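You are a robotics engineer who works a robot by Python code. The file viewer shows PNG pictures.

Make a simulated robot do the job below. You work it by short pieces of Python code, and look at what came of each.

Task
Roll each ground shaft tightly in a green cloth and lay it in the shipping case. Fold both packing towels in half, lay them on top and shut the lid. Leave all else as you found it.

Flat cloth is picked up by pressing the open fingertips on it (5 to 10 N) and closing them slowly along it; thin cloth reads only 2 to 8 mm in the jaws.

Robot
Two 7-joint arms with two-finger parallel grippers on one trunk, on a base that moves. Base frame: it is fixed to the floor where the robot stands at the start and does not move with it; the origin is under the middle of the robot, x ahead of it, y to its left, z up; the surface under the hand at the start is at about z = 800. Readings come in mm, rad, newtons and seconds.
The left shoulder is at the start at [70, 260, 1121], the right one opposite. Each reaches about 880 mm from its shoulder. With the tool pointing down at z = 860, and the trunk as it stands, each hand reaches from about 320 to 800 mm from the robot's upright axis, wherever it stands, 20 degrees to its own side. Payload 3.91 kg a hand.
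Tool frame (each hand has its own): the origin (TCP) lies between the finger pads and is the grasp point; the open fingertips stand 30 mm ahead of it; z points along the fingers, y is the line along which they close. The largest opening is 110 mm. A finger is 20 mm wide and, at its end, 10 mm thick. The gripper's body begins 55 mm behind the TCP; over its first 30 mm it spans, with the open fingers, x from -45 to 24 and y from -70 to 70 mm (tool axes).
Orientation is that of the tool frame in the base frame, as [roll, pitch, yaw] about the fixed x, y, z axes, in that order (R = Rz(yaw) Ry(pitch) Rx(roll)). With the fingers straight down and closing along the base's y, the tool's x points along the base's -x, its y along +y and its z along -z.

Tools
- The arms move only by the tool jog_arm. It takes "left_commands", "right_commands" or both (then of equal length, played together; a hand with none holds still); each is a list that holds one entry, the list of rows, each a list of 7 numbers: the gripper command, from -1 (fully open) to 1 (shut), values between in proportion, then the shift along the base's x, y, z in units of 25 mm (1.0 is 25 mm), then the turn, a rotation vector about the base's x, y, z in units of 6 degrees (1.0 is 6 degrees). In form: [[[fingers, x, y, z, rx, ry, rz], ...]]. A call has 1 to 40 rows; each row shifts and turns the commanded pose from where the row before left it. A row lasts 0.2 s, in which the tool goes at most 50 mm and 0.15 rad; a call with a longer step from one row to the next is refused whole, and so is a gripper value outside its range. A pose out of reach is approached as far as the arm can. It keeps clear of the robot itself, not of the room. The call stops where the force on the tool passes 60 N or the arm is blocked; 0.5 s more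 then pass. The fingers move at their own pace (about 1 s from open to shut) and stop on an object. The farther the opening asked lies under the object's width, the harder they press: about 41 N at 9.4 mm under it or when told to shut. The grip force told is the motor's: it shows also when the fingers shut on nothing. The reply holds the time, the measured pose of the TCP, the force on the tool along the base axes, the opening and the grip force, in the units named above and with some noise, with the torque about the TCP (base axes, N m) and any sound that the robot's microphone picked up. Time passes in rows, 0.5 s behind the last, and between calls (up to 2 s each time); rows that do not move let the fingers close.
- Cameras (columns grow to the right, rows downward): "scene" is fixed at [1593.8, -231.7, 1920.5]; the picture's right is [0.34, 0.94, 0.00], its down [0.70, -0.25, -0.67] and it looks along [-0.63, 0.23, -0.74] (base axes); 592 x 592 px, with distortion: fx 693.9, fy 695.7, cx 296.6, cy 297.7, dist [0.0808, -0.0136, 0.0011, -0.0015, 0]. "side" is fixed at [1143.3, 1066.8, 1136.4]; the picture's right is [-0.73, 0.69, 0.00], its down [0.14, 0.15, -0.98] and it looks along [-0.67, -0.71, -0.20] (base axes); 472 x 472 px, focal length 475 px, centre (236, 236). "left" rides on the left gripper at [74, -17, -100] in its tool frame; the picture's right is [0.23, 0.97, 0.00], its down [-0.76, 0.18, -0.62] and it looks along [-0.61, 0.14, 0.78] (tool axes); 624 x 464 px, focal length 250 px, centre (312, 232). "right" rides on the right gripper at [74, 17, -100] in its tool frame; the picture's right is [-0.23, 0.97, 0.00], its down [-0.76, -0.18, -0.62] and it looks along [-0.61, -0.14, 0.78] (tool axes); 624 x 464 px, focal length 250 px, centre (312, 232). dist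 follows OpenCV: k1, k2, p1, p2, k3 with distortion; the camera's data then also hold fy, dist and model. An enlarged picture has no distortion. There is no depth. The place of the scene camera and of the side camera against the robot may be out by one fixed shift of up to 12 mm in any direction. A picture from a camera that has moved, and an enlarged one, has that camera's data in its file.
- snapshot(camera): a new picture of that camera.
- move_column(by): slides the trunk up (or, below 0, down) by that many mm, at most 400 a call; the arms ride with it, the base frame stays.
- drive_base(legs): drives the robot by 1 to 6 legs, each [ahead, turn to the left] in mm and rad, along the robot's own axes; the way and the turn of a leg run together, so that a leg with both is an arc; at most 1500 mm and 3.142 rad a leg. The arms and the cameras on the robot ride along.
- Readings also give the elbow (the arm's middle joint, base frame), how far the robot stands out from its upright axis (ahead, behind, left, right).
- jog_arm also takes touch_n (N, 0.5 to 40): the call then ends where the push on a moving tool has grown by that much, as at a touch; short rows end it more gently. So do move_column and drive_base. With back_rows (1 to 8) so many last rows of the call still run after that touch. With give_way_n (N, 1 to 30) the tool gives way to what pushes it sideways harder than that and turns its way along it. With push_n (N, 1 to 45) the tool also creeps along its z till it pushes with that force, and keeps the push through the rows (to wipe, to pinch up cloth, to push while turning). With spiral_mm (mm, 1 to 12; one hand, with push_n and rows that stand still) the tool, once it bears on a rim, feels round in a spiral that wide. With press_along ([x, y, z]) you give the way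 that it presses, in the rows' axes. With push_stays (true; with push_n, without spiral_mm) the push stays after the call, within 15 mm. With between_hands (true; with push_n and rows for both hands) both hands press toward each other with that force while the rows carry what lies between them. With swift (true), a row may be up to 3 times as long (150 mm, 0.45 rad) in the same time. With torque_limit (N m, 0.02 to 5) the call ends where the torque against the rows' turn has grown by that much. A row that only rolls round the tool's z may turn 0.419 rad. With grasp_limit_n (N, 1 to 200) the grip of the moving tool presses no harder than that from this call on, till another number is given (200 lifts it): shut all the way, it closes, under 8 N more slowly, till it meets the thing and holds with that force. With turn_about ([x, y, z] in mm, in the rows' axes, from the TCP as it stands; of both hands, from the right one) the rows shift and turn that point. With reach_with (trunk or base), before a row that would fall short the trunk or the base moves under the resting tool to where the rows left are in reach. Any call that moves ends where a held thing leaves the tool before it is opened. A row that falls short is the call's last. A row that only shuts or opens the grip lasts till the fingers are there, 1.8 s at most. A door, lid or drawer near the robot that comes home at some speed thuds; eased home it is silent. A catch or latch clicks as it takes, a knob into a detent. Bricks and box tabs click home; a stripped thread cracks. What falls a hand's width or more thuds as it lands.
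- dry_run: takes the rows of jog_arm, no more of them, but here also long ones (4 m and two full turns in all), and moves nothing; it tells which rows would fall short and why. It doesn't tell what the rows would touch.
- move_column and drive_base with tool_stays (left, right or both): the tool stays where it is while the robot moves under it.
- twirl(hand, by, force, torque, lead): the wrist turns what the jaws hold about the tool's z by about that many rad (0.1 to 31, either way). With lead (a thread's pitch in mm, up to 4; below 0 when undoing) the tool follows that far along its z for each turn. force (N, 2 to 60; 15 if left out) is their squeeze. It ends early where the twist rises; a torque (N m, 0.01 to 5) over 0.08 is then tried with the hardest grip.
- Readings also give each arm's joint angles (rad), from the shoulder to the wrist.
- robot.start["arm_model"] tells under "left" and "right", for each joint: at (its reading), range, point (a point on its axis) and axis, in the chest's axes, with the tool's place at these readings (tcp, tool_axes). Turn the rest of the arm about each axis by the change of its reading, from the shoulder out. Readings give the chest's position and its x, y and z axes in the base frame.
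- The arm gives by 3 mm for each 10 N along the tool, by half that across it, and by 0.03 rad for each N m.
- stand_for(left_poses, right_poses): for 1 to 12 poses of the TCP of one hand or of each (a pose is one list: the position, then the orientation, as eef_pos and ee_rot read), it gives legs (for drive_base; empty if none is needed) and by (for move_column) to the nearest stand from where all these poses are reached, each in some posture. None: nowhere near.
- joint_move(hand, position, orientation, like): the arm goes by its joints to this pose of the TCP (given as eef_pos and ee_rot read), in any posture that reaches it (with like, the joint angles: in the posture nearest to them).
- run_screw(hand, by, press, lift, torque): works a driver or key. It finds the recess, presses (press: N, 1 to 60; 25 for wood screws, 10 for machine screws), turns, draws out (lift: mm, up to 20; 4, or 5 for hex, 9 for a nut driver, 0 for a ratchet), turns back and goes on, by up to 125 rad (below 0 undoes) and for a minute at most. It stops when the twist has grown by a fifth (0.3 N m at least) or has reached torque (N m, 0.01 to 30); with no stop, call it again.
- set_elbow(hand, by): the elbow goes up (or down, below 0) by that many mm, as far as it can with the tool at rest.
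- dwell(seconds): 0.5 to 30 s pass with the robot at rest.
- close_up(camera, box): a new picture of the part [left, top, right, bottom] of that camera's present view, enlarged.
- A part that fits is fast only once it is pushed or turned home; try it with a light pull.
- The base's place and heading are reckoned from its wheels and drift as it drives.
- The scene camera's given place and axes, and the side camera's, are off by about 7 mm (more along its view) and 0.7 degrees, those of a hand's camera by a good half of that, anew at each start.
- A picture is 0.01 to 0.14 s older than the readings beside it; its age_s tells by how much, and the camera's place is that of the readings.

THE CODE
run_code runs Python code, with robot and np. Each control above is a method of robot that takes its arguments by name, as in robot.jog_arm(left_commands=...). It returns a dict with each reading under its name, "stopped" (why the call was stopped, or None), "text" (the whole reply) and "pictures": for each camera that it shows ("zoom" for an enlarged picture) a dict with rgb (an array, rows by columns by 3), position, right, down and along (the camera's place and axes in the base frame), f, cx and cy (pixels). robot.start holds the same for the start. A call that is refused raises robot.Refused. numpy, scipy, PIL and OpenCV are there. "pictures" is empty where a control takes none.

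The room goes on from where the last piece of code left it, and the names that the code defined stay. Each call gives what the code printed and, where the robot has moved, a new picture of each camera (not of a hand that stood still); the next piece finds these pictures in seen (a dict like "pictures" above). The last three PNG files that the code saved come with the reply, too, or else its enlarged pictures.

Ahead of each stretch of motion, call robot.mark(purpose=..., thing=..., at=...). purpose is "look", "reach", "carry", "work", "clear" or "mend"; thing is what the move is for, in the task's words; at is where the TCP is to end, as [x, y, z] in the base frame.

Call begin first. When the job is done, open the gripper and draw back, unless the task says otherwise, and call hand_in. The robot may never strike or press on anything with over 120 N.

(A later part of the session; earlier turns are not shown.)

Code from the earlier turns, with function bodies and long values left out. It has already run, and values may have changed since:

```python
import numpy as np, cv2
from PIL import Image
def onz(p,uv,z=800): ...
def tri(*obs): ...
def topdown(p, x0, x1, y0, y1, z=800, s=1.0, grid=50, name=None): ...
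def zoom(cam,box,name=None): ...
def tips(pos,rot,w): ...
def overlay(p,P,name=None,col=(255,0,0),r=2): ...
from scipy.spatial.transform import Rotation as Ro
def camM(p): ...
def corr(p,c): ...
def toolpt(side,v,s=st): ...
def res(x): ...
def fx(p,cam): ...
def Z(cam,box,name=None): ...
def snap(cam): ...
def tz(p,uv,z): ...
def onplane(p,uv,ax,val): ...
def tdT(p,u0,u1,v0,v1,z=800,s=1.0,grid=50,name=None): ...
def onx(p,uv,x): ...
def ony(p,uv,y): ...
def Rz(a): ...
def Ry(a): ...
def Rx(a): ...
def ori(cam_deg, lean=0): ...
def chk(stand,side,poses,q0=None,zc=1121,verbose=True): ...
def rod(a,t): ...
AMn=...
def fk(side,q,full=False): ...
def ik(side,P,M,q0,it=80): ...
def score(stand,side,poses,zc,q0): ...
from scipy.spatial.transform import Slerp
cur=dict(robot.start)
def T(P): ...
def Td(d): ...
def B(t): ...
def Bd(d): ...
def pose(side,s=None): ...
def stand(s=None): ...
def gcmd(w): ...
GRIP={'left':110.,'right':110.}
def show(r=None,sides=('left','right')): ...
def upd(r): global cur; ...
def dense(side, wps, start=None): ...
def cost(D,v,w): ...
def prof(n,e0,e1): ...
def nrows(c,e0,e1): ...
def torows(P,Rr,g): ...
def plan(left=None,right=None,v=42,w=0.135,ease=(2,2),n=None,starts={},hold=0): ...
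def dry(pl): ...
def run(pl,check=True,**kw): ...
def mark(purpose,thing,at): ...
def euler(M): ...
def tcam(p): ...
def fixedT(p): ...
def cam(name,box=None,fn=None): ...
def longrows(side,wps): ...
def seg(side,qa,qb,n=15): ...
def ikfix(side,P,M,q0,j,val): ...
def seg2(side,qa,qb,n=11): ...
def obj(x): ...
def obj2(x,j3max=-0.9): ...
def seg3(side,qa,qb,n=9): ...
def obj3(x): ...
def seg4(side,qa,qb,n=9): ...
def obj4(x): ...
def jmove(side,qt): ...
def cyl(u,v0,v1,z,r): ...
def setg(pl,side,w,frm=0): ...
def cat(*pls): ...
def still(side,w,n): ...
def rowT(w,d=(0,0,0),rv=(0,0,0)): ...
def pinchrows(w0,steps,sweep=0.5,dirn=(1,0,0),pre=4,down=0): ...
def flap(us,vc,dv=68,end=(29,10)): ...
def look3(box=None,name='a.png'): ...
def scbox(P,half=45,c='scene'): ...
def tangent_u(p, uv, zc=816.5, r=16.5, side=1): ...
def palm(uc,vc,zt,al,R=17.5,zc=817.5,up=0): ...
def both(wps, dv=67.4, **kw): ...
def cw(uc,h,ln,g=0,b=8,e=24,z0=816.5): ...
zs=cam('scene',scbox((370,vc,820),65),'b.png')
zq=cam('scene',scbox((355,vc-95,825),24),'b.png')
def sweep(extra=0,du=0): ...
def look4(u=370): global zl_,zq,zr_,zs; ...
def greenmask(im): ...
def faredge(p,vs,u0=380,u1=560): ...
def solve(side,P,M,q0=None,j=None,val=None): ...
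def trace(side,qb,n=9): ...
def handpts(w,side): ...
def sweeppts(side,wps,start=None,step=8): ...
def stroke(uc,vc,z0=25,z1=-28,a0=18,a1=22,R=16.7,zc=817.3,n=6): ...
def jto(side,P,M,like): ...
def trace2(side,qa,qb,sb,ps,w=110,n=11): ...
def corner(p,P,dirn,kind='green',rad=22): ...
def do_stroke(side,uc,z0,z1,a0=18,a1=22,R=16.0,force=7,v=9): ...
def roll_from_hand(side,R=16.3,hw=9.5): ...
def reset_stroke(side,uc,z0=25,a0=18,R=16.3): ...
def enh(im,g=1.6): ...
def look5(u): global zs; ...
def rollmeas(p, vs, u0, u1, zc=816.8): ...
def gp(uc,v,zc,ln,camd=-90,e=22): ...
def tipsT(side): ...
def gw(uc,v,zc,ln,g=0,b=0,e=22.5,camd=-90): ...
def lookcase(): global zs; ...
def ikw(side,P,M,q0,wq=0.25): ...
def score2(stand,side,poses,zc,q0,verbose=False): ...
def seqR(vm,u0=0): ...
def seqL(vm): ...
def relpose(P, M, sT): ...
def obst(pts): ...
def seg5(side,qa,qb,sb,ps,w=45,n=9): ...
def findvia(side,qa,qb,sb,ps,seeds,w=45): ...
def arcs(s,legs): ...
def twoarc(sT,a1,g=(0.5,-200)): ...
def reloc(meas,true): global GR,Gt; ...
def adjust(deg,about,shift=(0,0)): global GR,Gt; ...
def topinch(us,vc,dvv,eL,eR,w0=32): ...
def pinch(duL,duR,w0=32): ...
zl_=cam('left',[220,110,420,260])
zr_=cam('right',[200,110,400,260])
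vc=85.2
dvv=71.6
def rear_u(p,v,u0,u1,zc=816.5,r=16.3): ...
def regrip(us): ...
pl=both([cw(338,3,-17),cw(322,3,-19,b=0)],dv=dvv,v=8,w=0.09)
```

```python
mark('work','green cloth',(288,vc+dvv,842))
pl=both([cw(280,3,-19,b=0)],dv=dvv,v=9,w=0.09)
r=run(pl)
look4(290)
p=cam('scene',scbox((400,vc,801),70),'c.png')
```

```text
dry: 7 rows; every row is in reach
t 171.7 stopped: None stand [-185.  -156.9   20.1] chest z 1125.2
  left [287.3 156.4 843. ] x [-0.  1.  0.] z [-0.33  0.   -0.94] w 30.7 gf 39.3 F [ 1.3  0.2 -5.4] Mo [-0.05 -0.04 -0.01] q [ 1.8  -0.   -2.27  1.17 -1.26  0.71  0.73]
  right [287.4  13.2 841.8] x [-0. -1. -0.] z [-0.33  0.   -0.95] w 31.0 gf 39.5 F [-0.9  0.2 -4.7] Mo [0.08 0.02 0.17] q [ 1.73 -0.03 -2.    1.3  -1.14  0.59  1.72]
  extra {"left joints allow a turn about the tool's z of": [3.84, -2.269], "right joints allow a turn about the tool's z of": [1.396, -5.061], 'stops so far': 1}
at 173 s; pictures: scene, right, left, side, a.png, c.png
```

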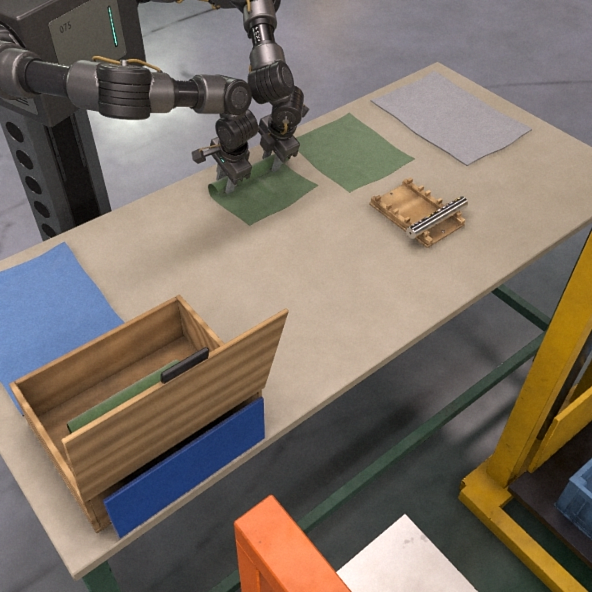

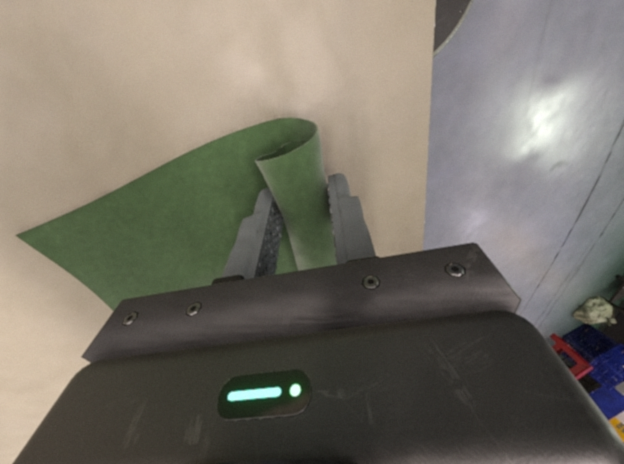

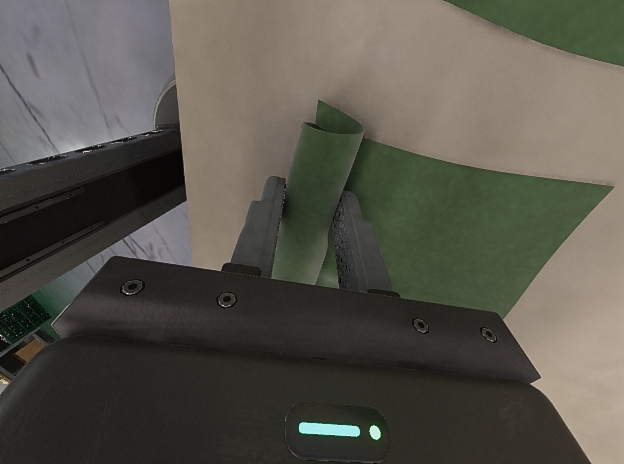

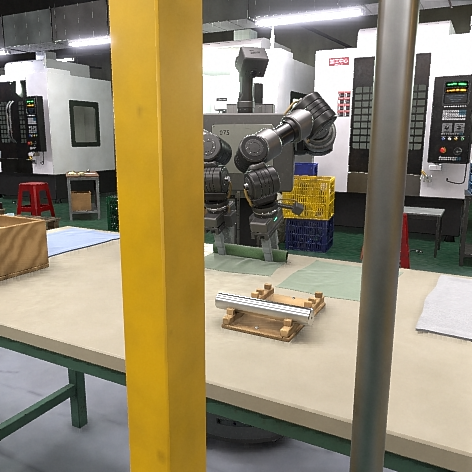

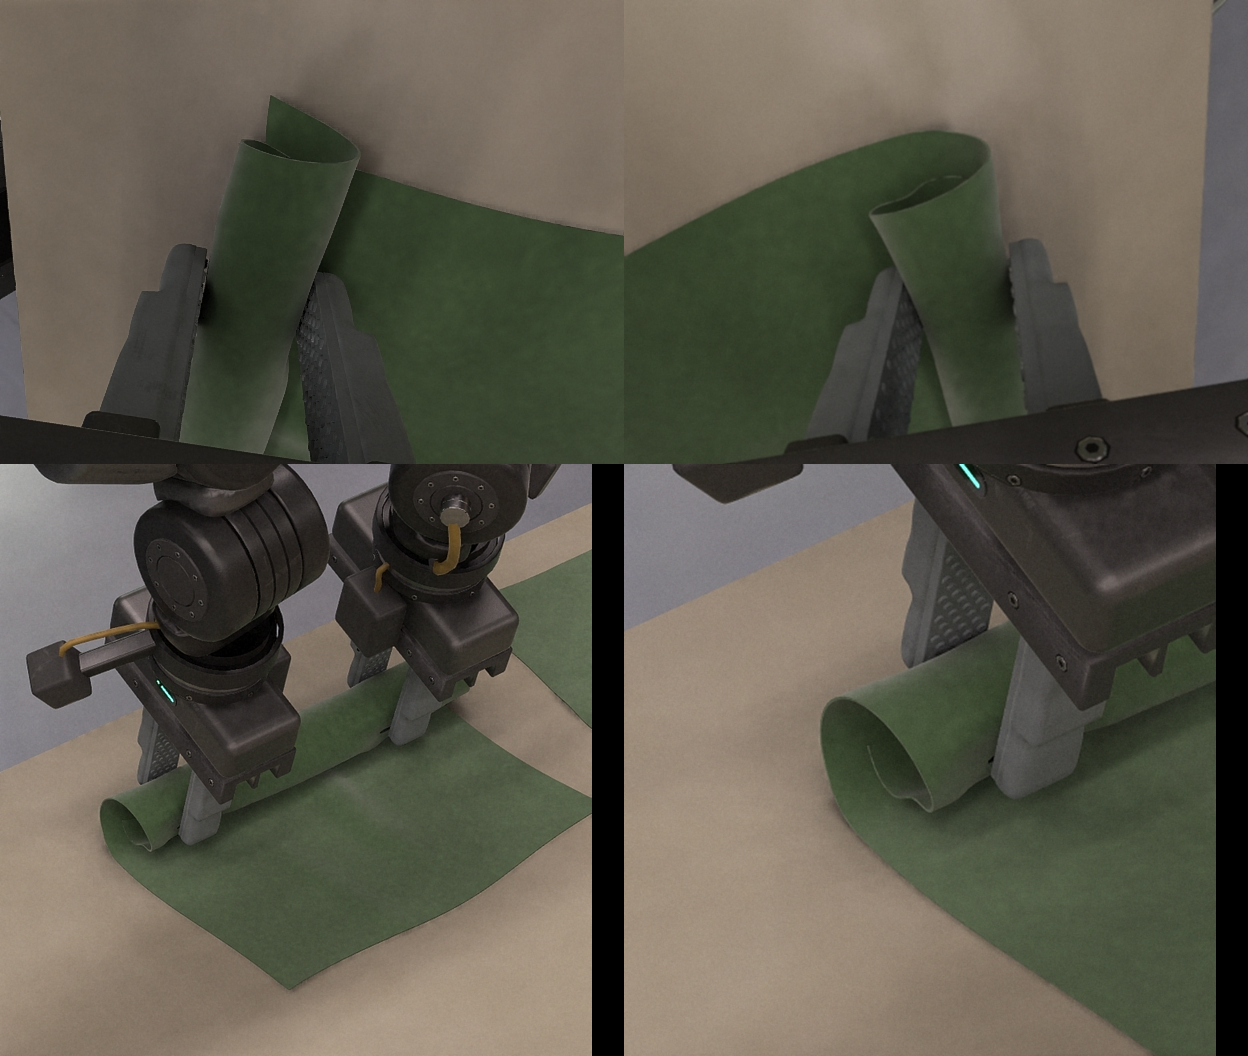

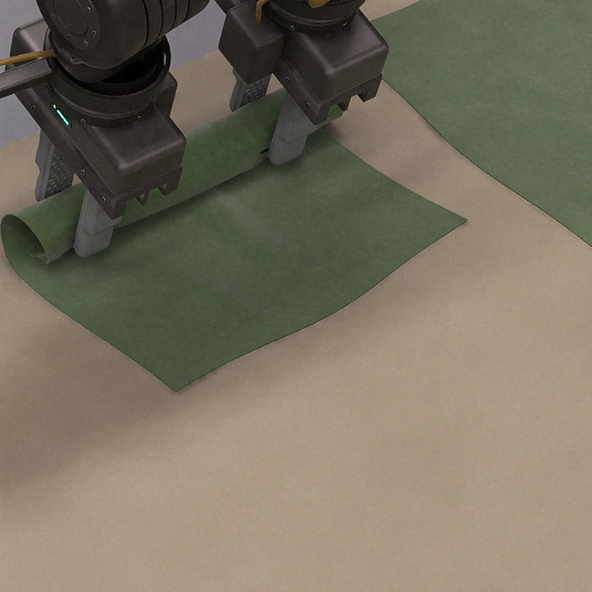

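```python
print('far',onz(p,(177,391),801),onz(p,(467,221),801),'edges',onz(p,(15,272),803),onz(p,(85,328),801),onz(p,(340,143),801),onz(p,(400,185),801))
```

```text
far [422.53270359 -18.33316479 801.        ] [407.19223182 208.92770499 801.        ] edges [282.67798108 -32.91680096 803.        ] [346.5947493  -28.09575461 801.        ] [301.13100904 195.90267953 801.        ] [355.83850279 198.96973934 801.        ]
at 173 s; pictures: none, as the robot has not moved
```

```python
mark('carry','rolled shaft',(288,vc+dvv,839))
rows=[rowT(0,(0,0,-1))]*5+[rowT(0)]
r=run({'left_commands':[rows],'right_commands':[rows]},check=False,touch_n=5)
```

```text
t 174.6 stopped: stopped in row 5 (right hand): the force on the tool changed by as much as was asked; the commanded pose now lies on the row's line, as far along as the tool got stand [-185.  -156.9   20.1] chest z 1125.2
  left [287.4 156.6 839.8] x [-0.  1.  0.] z [-0.33  0.   -0.94] w 30.7 gf 38.9 F [ 0.8 -0.2 -4.6] Mo [-0.   -0.07 -0.04] q [ 1.79 -0.   -2.28  1.16 -1.26  0.71  0.73]
  right [287.6  13.5 839.9] x [-0. -1.  0.] z [-0.33  0.   -0.95] w 31.0 gf 39.8 F [-1.  -0.2 -4.4] Mo [0.02 0.   0.15] q [ 1.72 -0.04 -2.    1.3  -1.14  0.59  1.72]
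  extra {"left joints allow a turn about the tool's z of": [3.84, -2.269], "right joints allow a turn about the tool's z of": [1.396, -5.061], 'stops so far': 1, 'stopped in row 5 (right hand)': "the force on the tool changed by as much as was asked; the commanded pose now lies on the row's line, as far along as the tool got"}
at 175 s; pictures: scene, side
```

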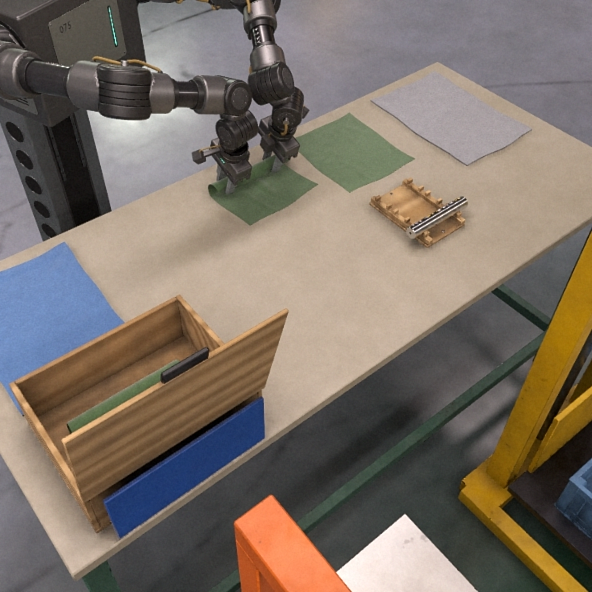

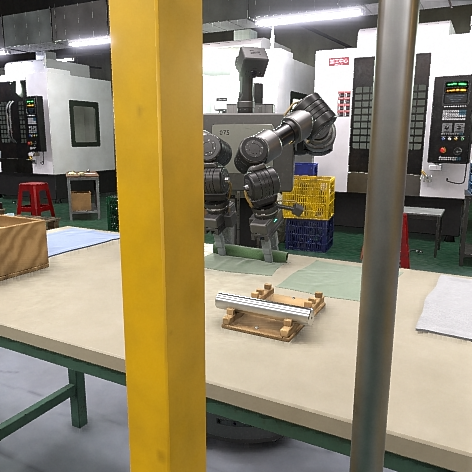

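```python
QP=[1.25,0.58,-1.8,2.05,0.4,-1.12,-1.85]
s0=stand()
print(AMn['left']['rg'])
for back in(0,40,80,120,160):
  for zc in (1125,1200):
    h=np.radians(s0[2]);st=(s0[0]-back*np.cos(h),s0[1]-back*np.sin(h),s0[2])
    print('back',back,'zc',zc,np.round(st))
    poses=[palm(280,vc,25,18,16.1,816.8,up=60),palm(280,vc,25,18,16.1,816.8),palm(332,vc,-27,22,16.1,816.8),palm(430,vc,-27,22,16.1,816.8),palm(520,vc,-27,22,16.1,816.8)]
    chk(st,'left',poses,QP,zc)
```

```text
[[-1.15192  2.96706]
 [-0.40143  2.56563]
 [-2.56563  2.56563]
 [ 0.03491  2.51327]
 [-1.46608  1.46608]
 [-2.00713  2.00713]
 [-3.00197  3.00197]]
back 0 zc 1125 [-185. -157.   20.]
l [264.  85. 909.] err 13 0.05 [ 1.03  0.46 -1.86  2.3   1.45 -1.17 -2.98] margin 0.02 elbow [ 23. 345. 936.]
l [264.  85. 849.] err 3 0.01 [ 0.89  0.44 -1.88  2.19  1.45 -1.03 -2.98] margin 0.02 elbow [ -0. 329. 894.]
l [367.  85. 831.] err 0 0.00 [ 1.    0.44 -1.63  1.87  0.43 -1.07 -2.1 ] margin 0.64 elbow [ 24. 340. 930.]
l [465.  85. 831.] err 0 0.00 [ 1.07  0.3  -1.53  1.51  0.09 -0.88 -1.84] margin 0.70 elbow [ 70. 301. 950.]
l [555.  85. 831.] err 0 0.00 [ 1.15  0.1  -1.5   1.04 -0.02 -0.62 -1.76] margin 0.50 elbow [116. 236. 972.]
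back 0 zc 1200 [-185. -157.   20.]
l [264.  85. 909.] err 0 0.00 [ 0.84  0.44 -1.84  2.16  1.41 -1.   -2.98] margin 0.02 elbow [-12. 325. 955.]
l [264.  85. 849.] err 0 0.00 [ 0.51  0.47 -1.48  2.02  0.98 -0.81 -2.85] margin 0.15 elbow [-95. 306. 895.]
l [367.  85. 831.] err 0 0.00 [ 0.85  0.4  -1.64  1.7   0.57 -0.89 -2.22] margin 0.79 elbow [  4. 315. 960.]
l [465.  85. 831.] err 0 0.00 [ 0.96  0.24 -1.58  1.32  0.27 -0.74 -1.94] margin 0.64 elbow [ 59. 274. 986.]
l [555.  85. 831.] err 0 0.00 [ 1.05  0.   -1.55  0.79  0.12 -0.45 -1.82] margin 0.40 elbow [ 109.  196. 1011.]
back 40 zc 1125 [-223. -171.   20.]
l [264.  85. 909.] err 0 0.00 [ 0.85  0.47 -1.5   2.21  1.01 -1.2  -2.84] margin 0.16 elbow [-48. 325. 895.]
l [264.  85. 849.] err 0 0.00 [ 0.77  0.5  -1.54  2.1   0.92 -1.03 -2.72] margin 0.28 elbow [-72. 324. 875.]
l [367.  85. 831.] err 0 0.00 [ 0.99  0.42 -1.52  1.75  0.23 -0.98 -1.99] margin 0.76 elbow [ -8. 321. 932.]
l [465.  85. 831.] err 0 0.00 [ 1.1   0.25 -1.5   1.34  0.03 -0.76 -1.81] margin 0.65 elbow [ 46. 272. 958.]
l [555.  85. 831.] err 0 0.00 [ 1.18 -0.01 -1.49  0.75 -0.05 -0.44 -1.75] margin 0.39 elbow [ 96. 184. 985.]
back 40 zc 1200 [-223. -171.   20.]
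l [264.  85. 909.] err 0 0.00 [ 0.77  0.5  -1.58  2.07  0.93 -1.   -2.68] margin 0.32 elbow [-73. 325. 950.]
l [264.  85. 849.] err 0 0.00 [ 0.69  0.49 -1.6   1.92  0.88 -0.84 -2.6 ] margin 0.41 elbow [-91. 315. 930.]
l [367.  85. 831.] err 0 0.00 [ 0.9   0.38 -1.6   1.57  0.41 -0.82 -2.08] margin 0.78 elbow [-18. 298. 973.]
l [465.  85. 831.] err 0 0.00 [ 1.    0.18 -1.55  1.14  0.18 -0.62 -1.88] margin 0.59 elbow [ 39. 243. 996.]
l [555.  85. 831.] err 2 0.00 [ 1.09 -0.25 -1.57  0.19  0.07 -0.11 -1.74] margin 0.16 elbow [  95.   92. 1034.]
back 80 zc 1125 [-260. -184.   20.]
l [264.  85. 909.] err 0 0.00 [ 1.11  0.57 -1.64  2.1   0.45 -1.17 -2.1 ] margin 0.42 elbow [-63. 353. 975.]
l [264.  85. 849.] err 0 0.00 [ 0.96  0.53 -1.66  1.99  0.68 -1.03 -2.32] margin 0.53 elbow [-79. 334. 927.]
l [367.  85. 831.] err 0 0.00 [ 1.04  0.39 -1.5   1.61  0.11 -0.88 -1.88] margin 0.79 elbow [-29. 300. 945.]
l [465.  85. 831.] err 0 0.00 [ 1.14  0.18 -1.49  1.14 -0.02 -0.63 -1.78] margin 0.58 elbow [ 26. 238. 969.]
l [555.  85. 831.] err 8 0.00 [ 1.21 -0.25 -1.35  0.18 -0.06 -0.12 -1.91] margin 0.15 elbow [  77.   86. 1006.]
back 80 zc 1200 [-260. -184.   20.]
l [264.  85. 909.] err 0 0.00 [ 0.94  0.52 -1.68  1.96  0.71 -0.99 -2.32] margin 0.56 elbow [-81. 331. 996.]
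l [264.  85. 849.] err 0 0.00 [ 0.82  0.49 -1.66  1.81  0.73 -0.84 -2.35] margin 0.65 elbow [-99. 312. 960.]
l [367.  85. 831.] err 0 0.00 [ 0.94  0.34 -1.57  1.43  0.29 -0.74 -1.98] margin 0.74 elbow [-38. 276. 984.]
l [465.  85. 831.] err 0 0.00 [ 1.04  0.1  -1.54  0.91  0.12 -0.48 -1.84] margin 0.50 elbow [  21.  202. 1007.]
l [555.  85. 831.] err 36 0.00 [ 1.1  -0.24 -1.3   0.18  0.03 -0.08 -2.  ] margin 0.15 elbow [  62.   84. 1044.]
back 120 zc 1125 [-298. -198.   20.]
l [264.  85. 909.] err 0 0.00 [ 1.12  0.56 -1.53  1.97  0.16 -1.07 -1.89] margin 0.54 elbow [-95. 338. 980.]
l [264.  85. 849.] err 0 0.00 [ 1.01  0.53 -1.6   1.87  0.43 -0.96 -2.1 ] margin 0.64 elbow [-106.  323.  941.]
l [367.  85. 831.] err 0 0.00 [ 1.08  0.34 -1.48  1.45  0.03 -0.77 -1.83] margin 0.75 elbow [-50. 274. 955.]
l [465.  85. 831.] err 0 0.00 [ 1.17  0.09 -1.48  0.88 -0.05 -0.47 -1.76] margin 0.49 elbow [  8. 193. 981.]
l [555.  85. 831.] err 44 0.01 [ 1.22 -0.23 -1.21  0.18 -0.07 -0.11 -2.04] margin 0.15 elbow [  41.   79. 1012.]
back 120 zc 1200 [-298. -198.   20.]
l [264.  85. 909.] err 0 0.00 [ 1.    0.52 -1.64  1.84  0.48 -0.93 -2.11] margin 0.68 elbow [-105.  320. 1013.]
l [264.  85. 849.] err 0 0.00 [ 0.88  0.47 -1.64  1.69  0.57 -0.8  -2.18] margin 0.82 elbow [-118.  299.  976.]
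l [367.  85. 831.] err 0 0.00 [ 0.98  0.28 -1.54  1.26  0.2  -0.63 -1.91] margin 0.68 elbow [-57. 247. 993.]
l [465.  85. 831.] err 0 0.00 [ 1.07 -0.05 -1.52  0.55  0.08 -0.26 -1.8 ] margin 0.35 elbow [   7.  138. 1022.]
l [555.  85. 831.] err 70 0.00 [ 1.14 -0.22 -1.43  0.18  0.01 -0.08 -1.86] margin 0.15 elbow [  28.   77. 1051.]
back 160 zc 1125 [-335. -212.   20.]
l [264.  85. 909.] err 0 0.00 [ 1.15  0.53 -1.48  1.83  0.04 -0.97 -1.8 ] margin 0.68 elbow [-122.  318.  987.]
l [264.  85. 849.] err 0 0.00 [ 1.04  0.5  -1.55  1.74  0.27 -0.88 -1.97] margin 0.78 elbow [-131.  304.  950.]
l [367.  85. 831.] err 0 0.00 [ 1.12  0.28 -1.47  1.26 -0.01 -0.65 -1.79] margin 0.68 elbow [-70. 243. 965.]
l [465.  85. 831.] err 0 0.00 [ 1.22 -0.1  -1.49  0.42 -0.07 -0.2  -1.76] margin 0.30 elbow [ -6. 113. 998.]
l [555.  85. 831.] err 80 0.02 [ 1.29 -0.22 -1.85  0.18 -0.07 -0.06 -1.39] margin 0.15 elbow [   4.   70. 1016.]
back 160 zc 1200 [-335. -212.   20.]
l [264.  85. 909.] err 0 0.00 [ 1.04  0.49 -1.59  1.7   0.31 -0.85 -1.98] margin 0.81 elbow [-130.  301. 1022.]
l [264.  85. 849.] err 0 0.00 [ 0.93  0.44 -1.6   1.56  0.43 -0.73 -2.06] margin 0.84 elbow [-139.  280.  986.]
l [367.  85. 831.] err 0 0.00 [ 1.02  0.21 -1.53  1.06  0.13 -0.51 -1.86] margin 0.61 elbow [ -74.  212. 1003.]
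l [465.  85. 831.] err 23 0.00 [ 1.09 -0.2  -1.2   0.18  0.02 -0.04 -2.1 ] margin 0.15 elbow [ -15.   71. 1041.]
l [555.  85. 831.] err 105 0.01 [ 1.14 -0.21 -1.26  0.18 -0.01 -0.07 -2.02] margin 0.15 elbow [  -7.   70. 1058.]
at 175 s; pictures: none, as the robot has not moved
```

```python
h=np.radians(s0[2]);back=75;sP=(s0[0]-back*np.cos(h),s0[1]-back*np.sin(h),s0[2]);zc=cur['chest position'][2]
sb=np.array([sP[0],sP[1],zc]);Rb=Rz(sP[2])
Ph,Mh=palm(280,vc,25,18,16.1,816.8,up=60)
qh=chk(sP,'left',[(Ph,Mh)],QP,zc)
ql=np.array(cur['left_joint angles'])
for PA,MA in [((290,130,930),ori(90,-10)),((290,120,930),ori(60,10)),((290,110,930),ori(30,25)),((290,100,925),ori(0,40)),((290,95,920),ori(0,48))]:
    # follow path roughly
    P0,M0=relpose(*pose('left'),s0)
    q=ql.copy()
    Pn,Mn=relpose(PA,MA,sP)
    sl=Slerp([0,1],Ro.from_matrix([pose('left')[1],Mn]))
    q=chk(s0,'left',[(pose('left')[0]*(1-t)+Pn*t,sl(t).as_matrix()) for t in np.linspace(0,1,8)],q,zc,False)
    print(np.round(Pn),q.round(2),np.round(seg5('left',q,qh,sb,sP[2],110),1))
    trace2('left',q,qh,sb,sP[2],110,6)
```

```text
l [264.  85. 909.] err 0 0.00 [ 1.11  0.56 -1.66  2.11  0.52 -1.18 -2.15] margin 0.40 elbow [-58. 354. 973.]
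[360. 156. 930.] [ 1.95 -0.13 -2.45  0.98 -1.13  0.93  0.7 ] [ 170.4 -126.7  114.5  460.     3.1    1.9]
    [290. 130. 930.] [-0.17 -0.   -0.98] [ 0.98 -0.   -0.17] lowest [349. 140. 889.] elbow [  77.  143. 1242.]
    [301.  83. 820.] [ 0.03 -0.15 -0.99] [ 0.66 -0.74  0.13] lowest [266. 133. 782.] elbow [  79.  196. 1186.]
    [307.  -0. 783.] [ 0.31 -0.42 -0.85] [ 0.05 -0.89  0.45] lowest [304.  43. 725.] elbow [  66.  244. 1126.]
    [312. -46. 820.] [ 0.63 -0.54 -0.56] [-0.35 -0.84  0.42] lowest [347.  -9. 769.] elbow [  38.  286. 1068.]
    [305. -11. 882.] [ 0.88 -0.36 -0.3 ] [-0.31 -0.93  0.2 ] lowest [349.  38. 851.] elbow [  -4.  323. 1015.]
    [264.  85. 909.] [ 0.95 -0.   -0.31] [-0. -1.  0.] lowest [198. 106. 884.] elbow [-58. 354. 973.]
[360. 146. 930.] [ 1.95  0.16 -2.06  1.43 -1.09  0.29  0.43] [119.3 -32.1  20.5 296.9   2.2   1.6]
    [290. 120. 930.] [ 0.17 -0.   -0.98] [ 0.85 -0.5   0.15] lowest [235. 144. 890.] elbow [  44.  239. 1251.]
    [313.  51. 882.] [ 0.4  -0.25 -0.88] [ 0.36 -0.84  0.4 ] lowest [293.  93. 827.] elbow [  45.  271. 1191.]
    [320.  -5. 879.] [ 0.61 -0.44 -0.66] [-0.11 -0.87  0.48] lowest [338.  36. 822.] elbow [  35.  298. 1131.]
    [317. -18. 902.] [ 0.79 -0.45 -0.41] [-0.31 -0.88  0.35] lowest [356.  24. 858.] elbow [  14.  321. 1073.]
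    [302.  18. 920.] [ 0.93 -0.27 -0.26] [-0.23 -0.96  0.17] lowest [242.  48. 888.] elbow [ -17.  339. 1020.]
    [264.  85. 909.] [ 0.95 -0.   -0.31] [-0. -1.  0.] lowest [198. 106. 884.] elbow [-58. 354. 973.]
[360. 136. 930.] [ 1.9   0.28 -1.94  1.68 -1.04 -0.1   0.01] [101.6  -5.7   0.  235.9   1.5   1.3]
    [290. 110. 930.] [ 0.42 -0.   -0.91] [ 0.45 -0.87  0.21] lowest [265. 161. 885.] elbow [  29.  279. 1234.]
    [305.  43. 905.] [ 0.58 -0.25 -0.77] [ 0.03 -0.94  0.33] lowest [313.  94. 855.] elbow [  29.  301. 1178.]
    [309.   1. 909.] [ 0.73 -0.39 -0.56] [-0.25 -0.91  0.32] lowest [340.  47. 863.] elbow [  20.  319. 1122.]
    [305.  -3. 923.] [ 0.85 -0.37 -0.37] [-0.31 -0.92  0.22] lowest [347.  45. 889.] elbow [   2.  334. 1068.]
    [293.  30. 928.] [ 0.94 -0.22 -0.26] [-0.19 -0.97  0.11] lowest [233.  60. 897.] elbow [ -24.  345. 1018.]
    [264.  85. 909.] [ 0.95 -0.   -0.31] [-0. -1.  0.] lowest [198. 106. 884.] elbow [-58. 354. 973.]
[360. 126. 925.] [ 1.79  0.35 -1.86  1.87 -1.01 -0.49 -0.48] [ 81.7   0.    0.  179.9   1.    0.9]
    [290. 100. 925.] [ 0.64 -0.   -0.77] [-0. -1.  0.] lowest [302. 165. 896.] elbow [  21.  306. 1198.]
    [296.  44. 912.] [ 0.73 -0.21 -0.65] [-0.22 -0.97  0.06] lowest [325. 102. 881.] elbow [  18.  320. 1149.]
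    [296.  14. 917.] [ 0.82 -0.3  -0.49] [-0.31 -0.95  0.07] lowest [336.  68. 889.] elbow [   8.  332. 1101.]
    [293.  14. 926.] [ 0.89 -0.28 -0.35] [-0.28 -0.96  0.05] lowest [234.  52. 902.] elbow [  -8.  342. 1055.]
    [284.  41. 926.] [ 0.95 -0.16 -0.28] [-0.16 -0.99  0.03] lowest [222.  71. 898.] elbow [ -30.  349. 1012.]
    [264.  85. 909.] [ 0.95 -0.   -0.31] [-0. -1.  0.] lowest [198. 106. 884.] elbow [-58. 354. 973.]
[360. 121. 920.] [ 1.7   0.39 -1.8   1.93 -0.99 -0.71 -0.52] [ 66.9   0.    0.  144.2   0.7   0.7]
    [290.  95. 920.] [ 0.74 -0.   -0.67] [-0. -1.  0.] lowest [306. 160. 892.] elbow [  18.  318. 1165.]
    [292.  50. 911.] [ 0.8  -0.16 -0.57] [-0.16 -0.99  0.05] lowest [320. 110. 882.] elbow [  12.  329. 1123.]
    [290.  26. 915.] [ 0.86 -0.23 -0.46] [-0.23 -0.97  0.06] lowest [326.  83. 888.] elbow [   1.  338. 1083.]
    [287.  27. 921.] [ 0.91 -0.21 -0.35] [-0.21 -0.98  0.05] lowest [225.  60. 898.] elbow [ -14.  345. 1044.]
    [279.  48. 921.] [ 0.95 -0.13 -0.3 ] [-0.12 -0.99  0.03] lowest [216.  76. 894.] elbow [ -34.  350. 1007.]
    [264.  85. 909.] [ 0.95 -0.   -0.31] [-0. -1.  0.] lowest [198. 106. 884.] elbow [-58. 354. 973.]
at 175 s; pictures: none, as the robot has not moved
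```

```python
PL,ML=pose('left');PR,MR=pose('right')
rel=[rowT(35,(0,0,-0.8)),rowT(35),rowT(40),rowT(42)]
GRIP['left']=GRIP['right']=42
st_={'left':(PL+[0,0,-0.8],ML),'right':(PR+[0,0,-0.8],MR)}
pl=plan(left=[(PL+[14,0,42],ML,44,18),((340,150,915),ori(55,12),60,25),((360,124,924),ori(0,44),110)],
        right=[(PR+[14,0,42],MR,44,18),((345,-75,925),ori(-90,-2),52,30),((430,-134,935),ori(-90,10),52)],starts=st_,ease=(3,3))
for k in pl: pl[k][0]=rel+pl[k][0]
GRIP['left']=GRIP['right']=0
print(dry(pl))
```

```text
dry: 22 rows; every row is in reach
True
at 177 s; pictures: scene, side
```

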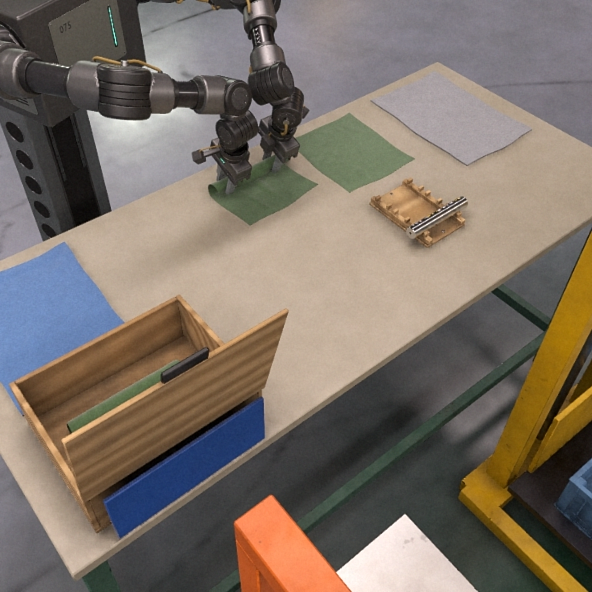

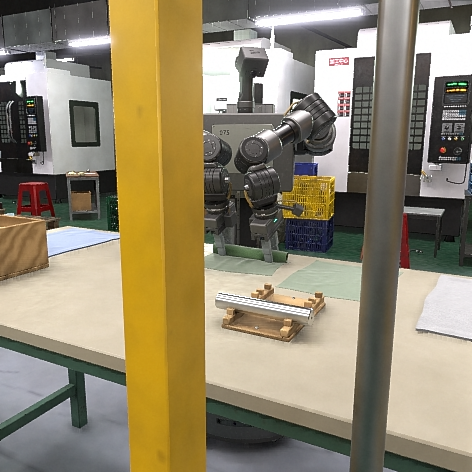

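```python
mark('clear','rolled shaft',(360,124,924))
r=run(pl,check=False)
mark('reach','rolled shaft',(290,98,924))
r=upd(robot.drive_base(legs=[[-75,0]]));show(r)
p=cam('scene',scbox((330,vc,810),65),'a.png')
```

```text
t 183.3 stopped: None stand [-185.  -156.9   20.1] chest z 1125.3
  left [358.9 123.8 925.2] x [ 0.72 -0.    0.69] z [ 0.69 -0.   -0.72] w 108.5 gf 0.2 F [ 0.1 -0.   0.1] Mo [-0.02  0.02 -0.01] q [ 1.98  0.27 -2.19  1.92 -0.71 -0.51 -0.38]
  right [ 429.9 -133.8  934.4] x [-0. -1.  0.] z [ 0.18 -0.   -0.98] w 50.9 gf 0.0 F [-0.1  0.3  0. ] Mo [-0.03 -0.03  0.  ] q [ 2.    0.32 -2.08  1.63 -1.19  0.21  1.62]
  extra {"left joints allow a turn about the tool's z of": [2.793, -3.665], "right joints allow a turn about the tool's z of": [1.396, -4.712], 'stops so far': 1}
t 185.0 stopped: None stand [-259.3 -185.1   19.7] chest z 1125.2
  left [291.9  98.6 924.1] x [ 0.72 -0.    0.69] z [ 0.69 -0.   -0.72] w 108.5 gf 0.1 F [-0.  -0.3  0.4] Mo [0.   0.04 0.01] q [ 1.98  0.27 -2.19  1.92 -0.71 -0.51 -0.38]
  right [ 362.5 -158.7  934.1] x [-0. -1.  0.] z [ 0.17 -0.   -0.98] w 50.9 gf 0.1 F [-0.4  0.8  0.1] Mo [-0.1  -0.03 -0.01] q [ 2.    0.32 -2.08  1.63 -1.19  0.21  1.62]
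  extra {'stops so far': 1}
at 185 s; pictures: scene, right, left, side, a.png
```

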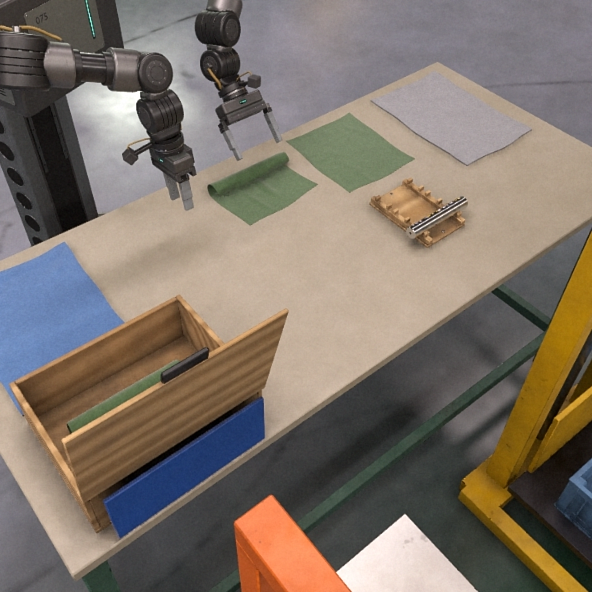

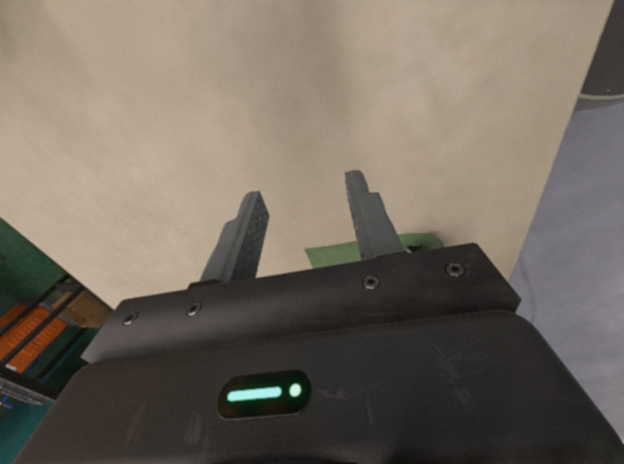

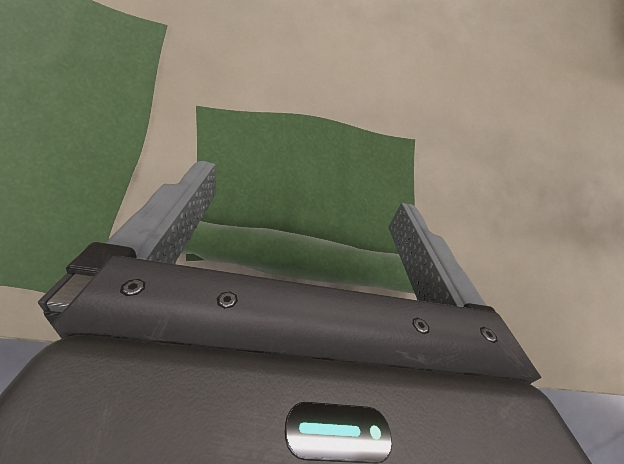

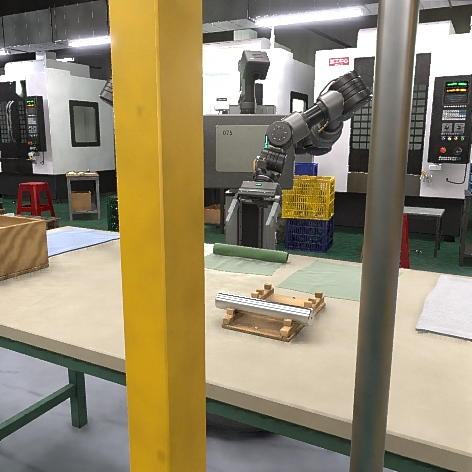

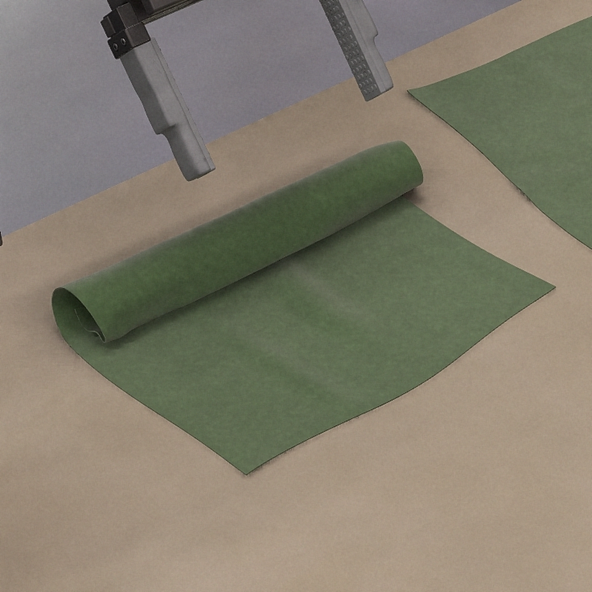

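```python
s_=stand();sb=np.array([s_[0],s_[1],cur['chest position'][2]])
Ph,Mh=palm(280,vc,25,18,16.1,816.8,up=50)
ql=np.array(cur['left_joint angles'])
qh,e1,e2=solve('left',Ph,Mh,QP);print(qh.round(2),e1)
trace2('left',ql,qh,sb,s_[2],110,9)
pL=cam('left')
ia=topdown(pL,200,460,-60,260,z=817,s=3,grid=10)
ib=topdown(p,200,460,-60,260,z=817,s=3,grid=10)
Image.fromarray(np.vstack([ia,ib])).save('a.png')
```

```text
[ 1.08  0.57 -1.66  2.09  0.55 -1.15 -2.18] 0.008509821484961308
    [290.  95. 925.] [ 0.69 -0.   -0.72] [-0. -1.  0.] lowest [304. 160. 896.] elbow [  21.  274. 1256.]
    [289.  50. 910.] [ 0.73 -0.16 -0.67] [-0.16 -0.98  0.06] lowest [314. 110. 879.] elbow [  25.  289. 1217.]
    [287.  15. 906.] [ 0.76 -0.28 -0.59] [-0.27 -0.96  0.1 ] lowest [321.  70. 874.] elbow [  25.  302. 1178.]
    [285.  -5. 910.] [ 0.8  -0.34 -0.49] [-0.33 -0.94  0.11] lowest [326.  46. 880.] elbow [  21.  314. 1139.]
    [285. -11. 916.] [ 0.85 -0.35 -0.4 ] [-0.33 -0.94  0.1 ] lowest [328.  40. 889.] elbow [  12.  324. 1100.]
    [284.  -3. 921.] [ 0.89 -0.31 -0.33] [-0.29 -0.95  0.09] lowest [226.  35. 895.] elbow [  -1.  332. 1064.]
    [282.  18. 921.] [ 0.93 -0.23 -0.28] [-0.22 -0.97  0.07] lowest [222.  51. 892.] elbow [ -18.  340. 1029.]
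    [276.  48. 914.] [ 0.95 -0.12 -0.28] [-0.11 -0.99  0.04] lowest [213.  75. 886.] elbow [-39. 345. 996.]
    [264.  85. 899.] [ 0.95 -0.   -0.31] [-0. -1.  0.] lowest [198. 106. 874.] elbow [-62. 350. 966.]
at 185 s; pictures: a.png
```

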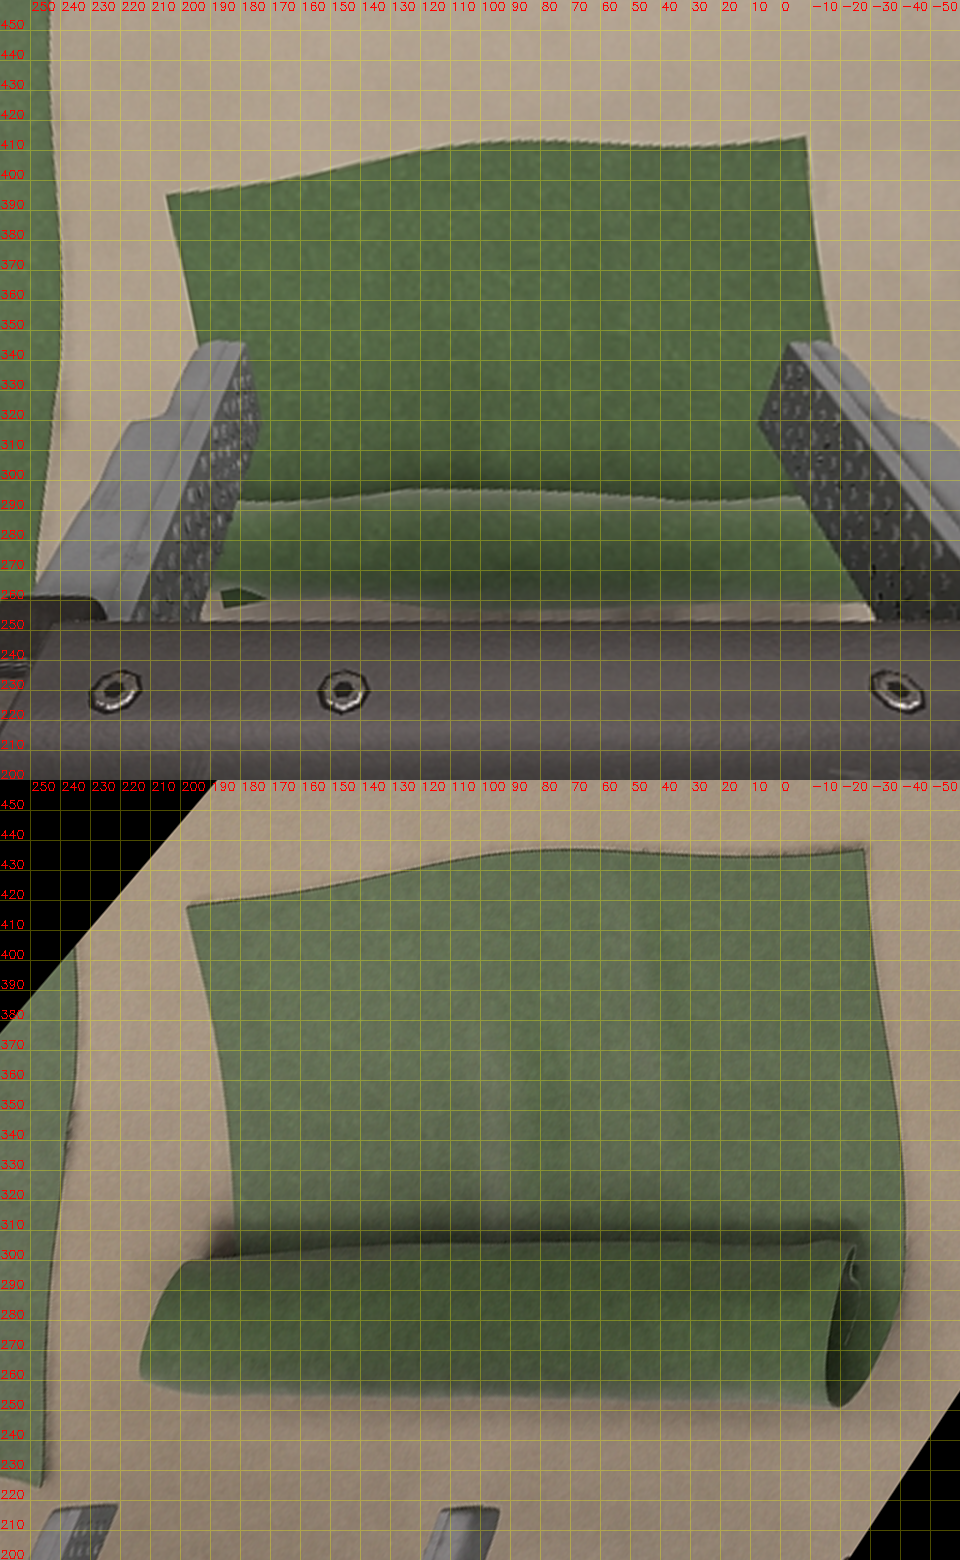

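```python
uc=279
Ph,Mh=palm(uc,vc,25,18,16.1,816.8,up=50)
mark('reach','rolled shaft',palm(uc,vc,25,18,16.1,816.8)[0])
r=jto('left',Ph,Mh,qh)
P0,M0=palm(uc,vc,25,18,16.1,816.8)
pl=plan(left=[(P0,M0,110)],v=18,ease=(2,3))
r=run(pl)
p=cam('scene',scbox((310,vc,820),60),'a.png')
```

```text
t 187.7 stopped: None stand [-259.3 -185.    19.7] chest z 1125.7
  left [261.8  85.1 900.1] x [ 0.31 -0.    0.95] z [ 0.95 -0.01 -0.31] w 108.5 gf 0.0 F [ 0.3 -0.1 -0.3] Mo [-0.02 -0.03  0.  ] q [ 1.09  0.57 -1.68  2.1   0.58 -1.15 -2.21]
  extra {'stops so far': 1}
dry: 6 rows; every row is in reach
t 189.9 stopped: None stand [-259.3 -185.    19.7] chest z 1125.7
  left [264.9  85.5 849.2] x [0.31 0.   0.95] z [ 0.95  0.01 -0.31] w 108.5 gf 0.1 F [ 0.3 -0.4  0.8] Mo [0.01 0.03 0.01] q [ 1.    0.53 -1.74  2.    0.75 -1.04 -2.32]
  extra {"left joints allow a turn about the tool's z of": [1.222, -5.76], 'stops so far': 1}
at 190 s; pictures: scene, left, side, a.png
```

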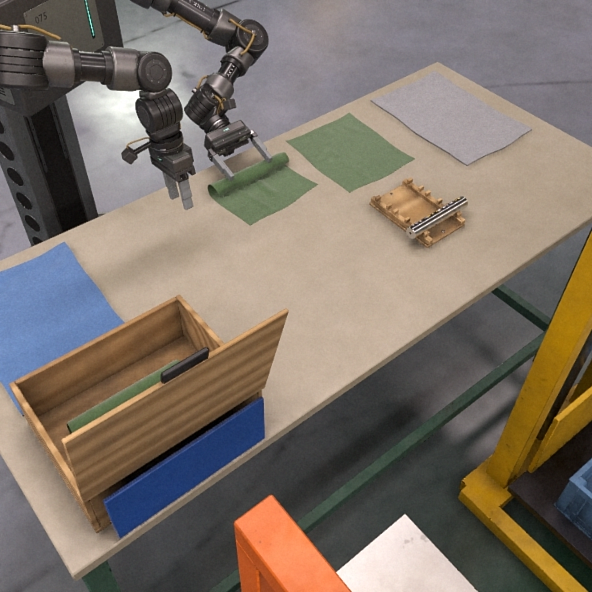

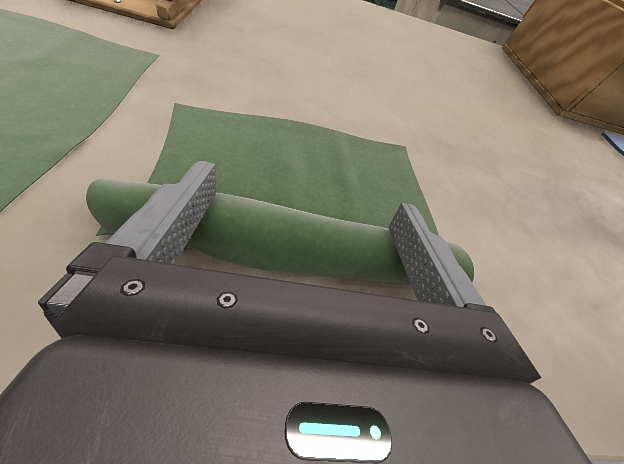

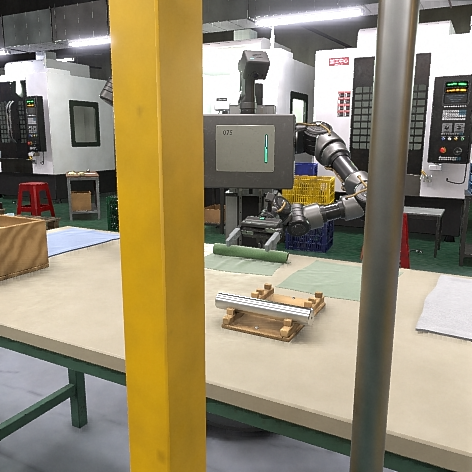

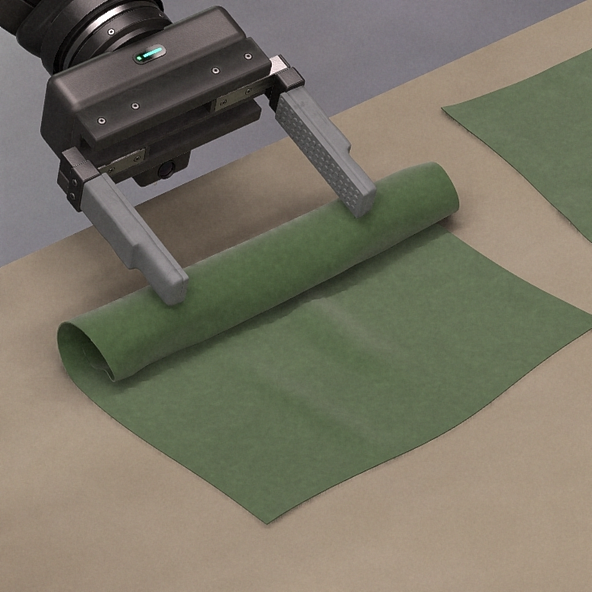

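```python
ue=do_stroke('left',uc,25,-27,force=8)
print(roll_from_hand('left',R=16.2))
p=cam('scene',scbox((350,vc,820),60),'a.png')
```

```text
dry: 17 rows; every row is in reach
t 193.7 stopped: None stand [-259.3 -185.    19.7] chest z 1125.7
  left [369.2  85.  828.4] x [0.38 0.01 0.93] z [ 0.93  0.   -0.38] w 108.5 gf 0.1 F [ 0.8 -0.2  5.4] Mo [-0.13  0.21  0.02] q [ 1.04  0.39 -1.51  1.61  0.12 -0.89 -1.88]
  extra {"left joints allow a turn about the tool's z of": [2.269, -3.142], 'stops so far': 1}
model end [366.9  85.2 830.6] roll at 332.1
(np.float64(330.4481558078321), np.float64(-31.39082281518796))
at 194 s; pictures: scene, left, side, a.png
```

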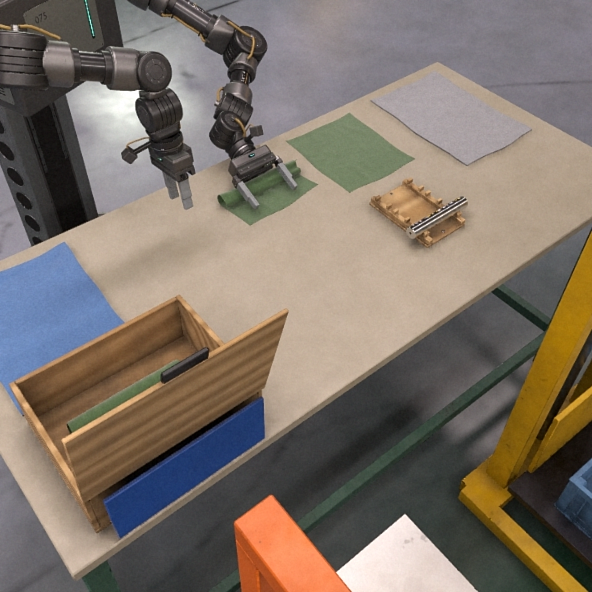

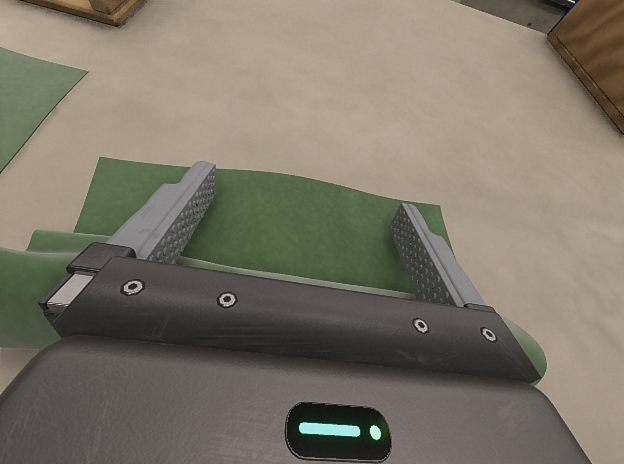

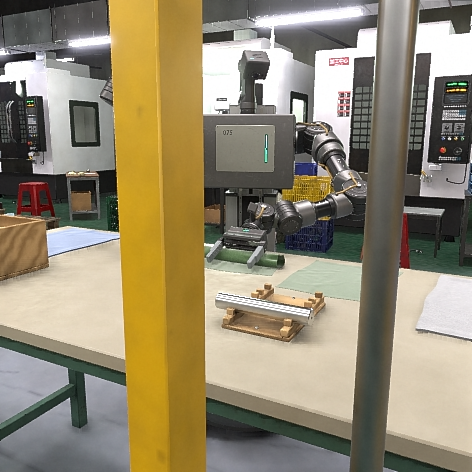

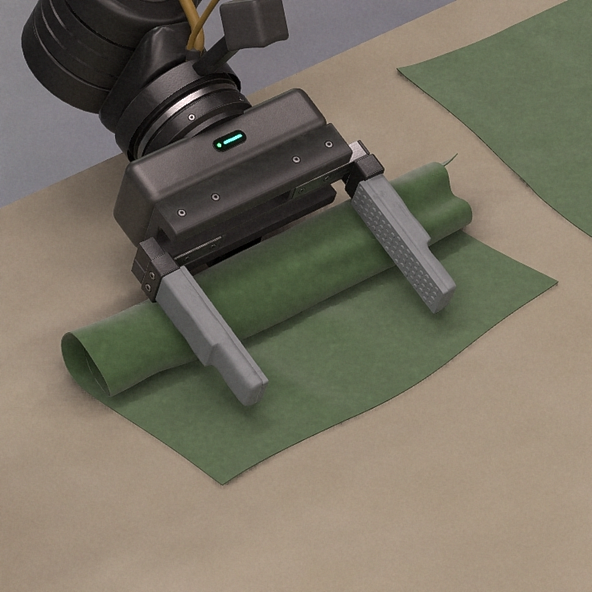

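```python
a=cam('scene',scbox((335,vc-100,817),30));b=cam('scene',scbox((335,vc+100,817),30));c=cam('side',scbox((335,vc+60,817),32,'side'))
d=cam('right')
im=np.zeros((592+472,1184,3),np.uint8);im[:592,:592]=a['rgb'];im[:592,592:]=b['rgb'];im[592:,:472]=c['rgb'];im[592:592+464,500:1124]=d['rgb']
Image.fromarray(enh(im,1.2)).save('a.png')
```

```text
at 194 s; pictures: a.png
```

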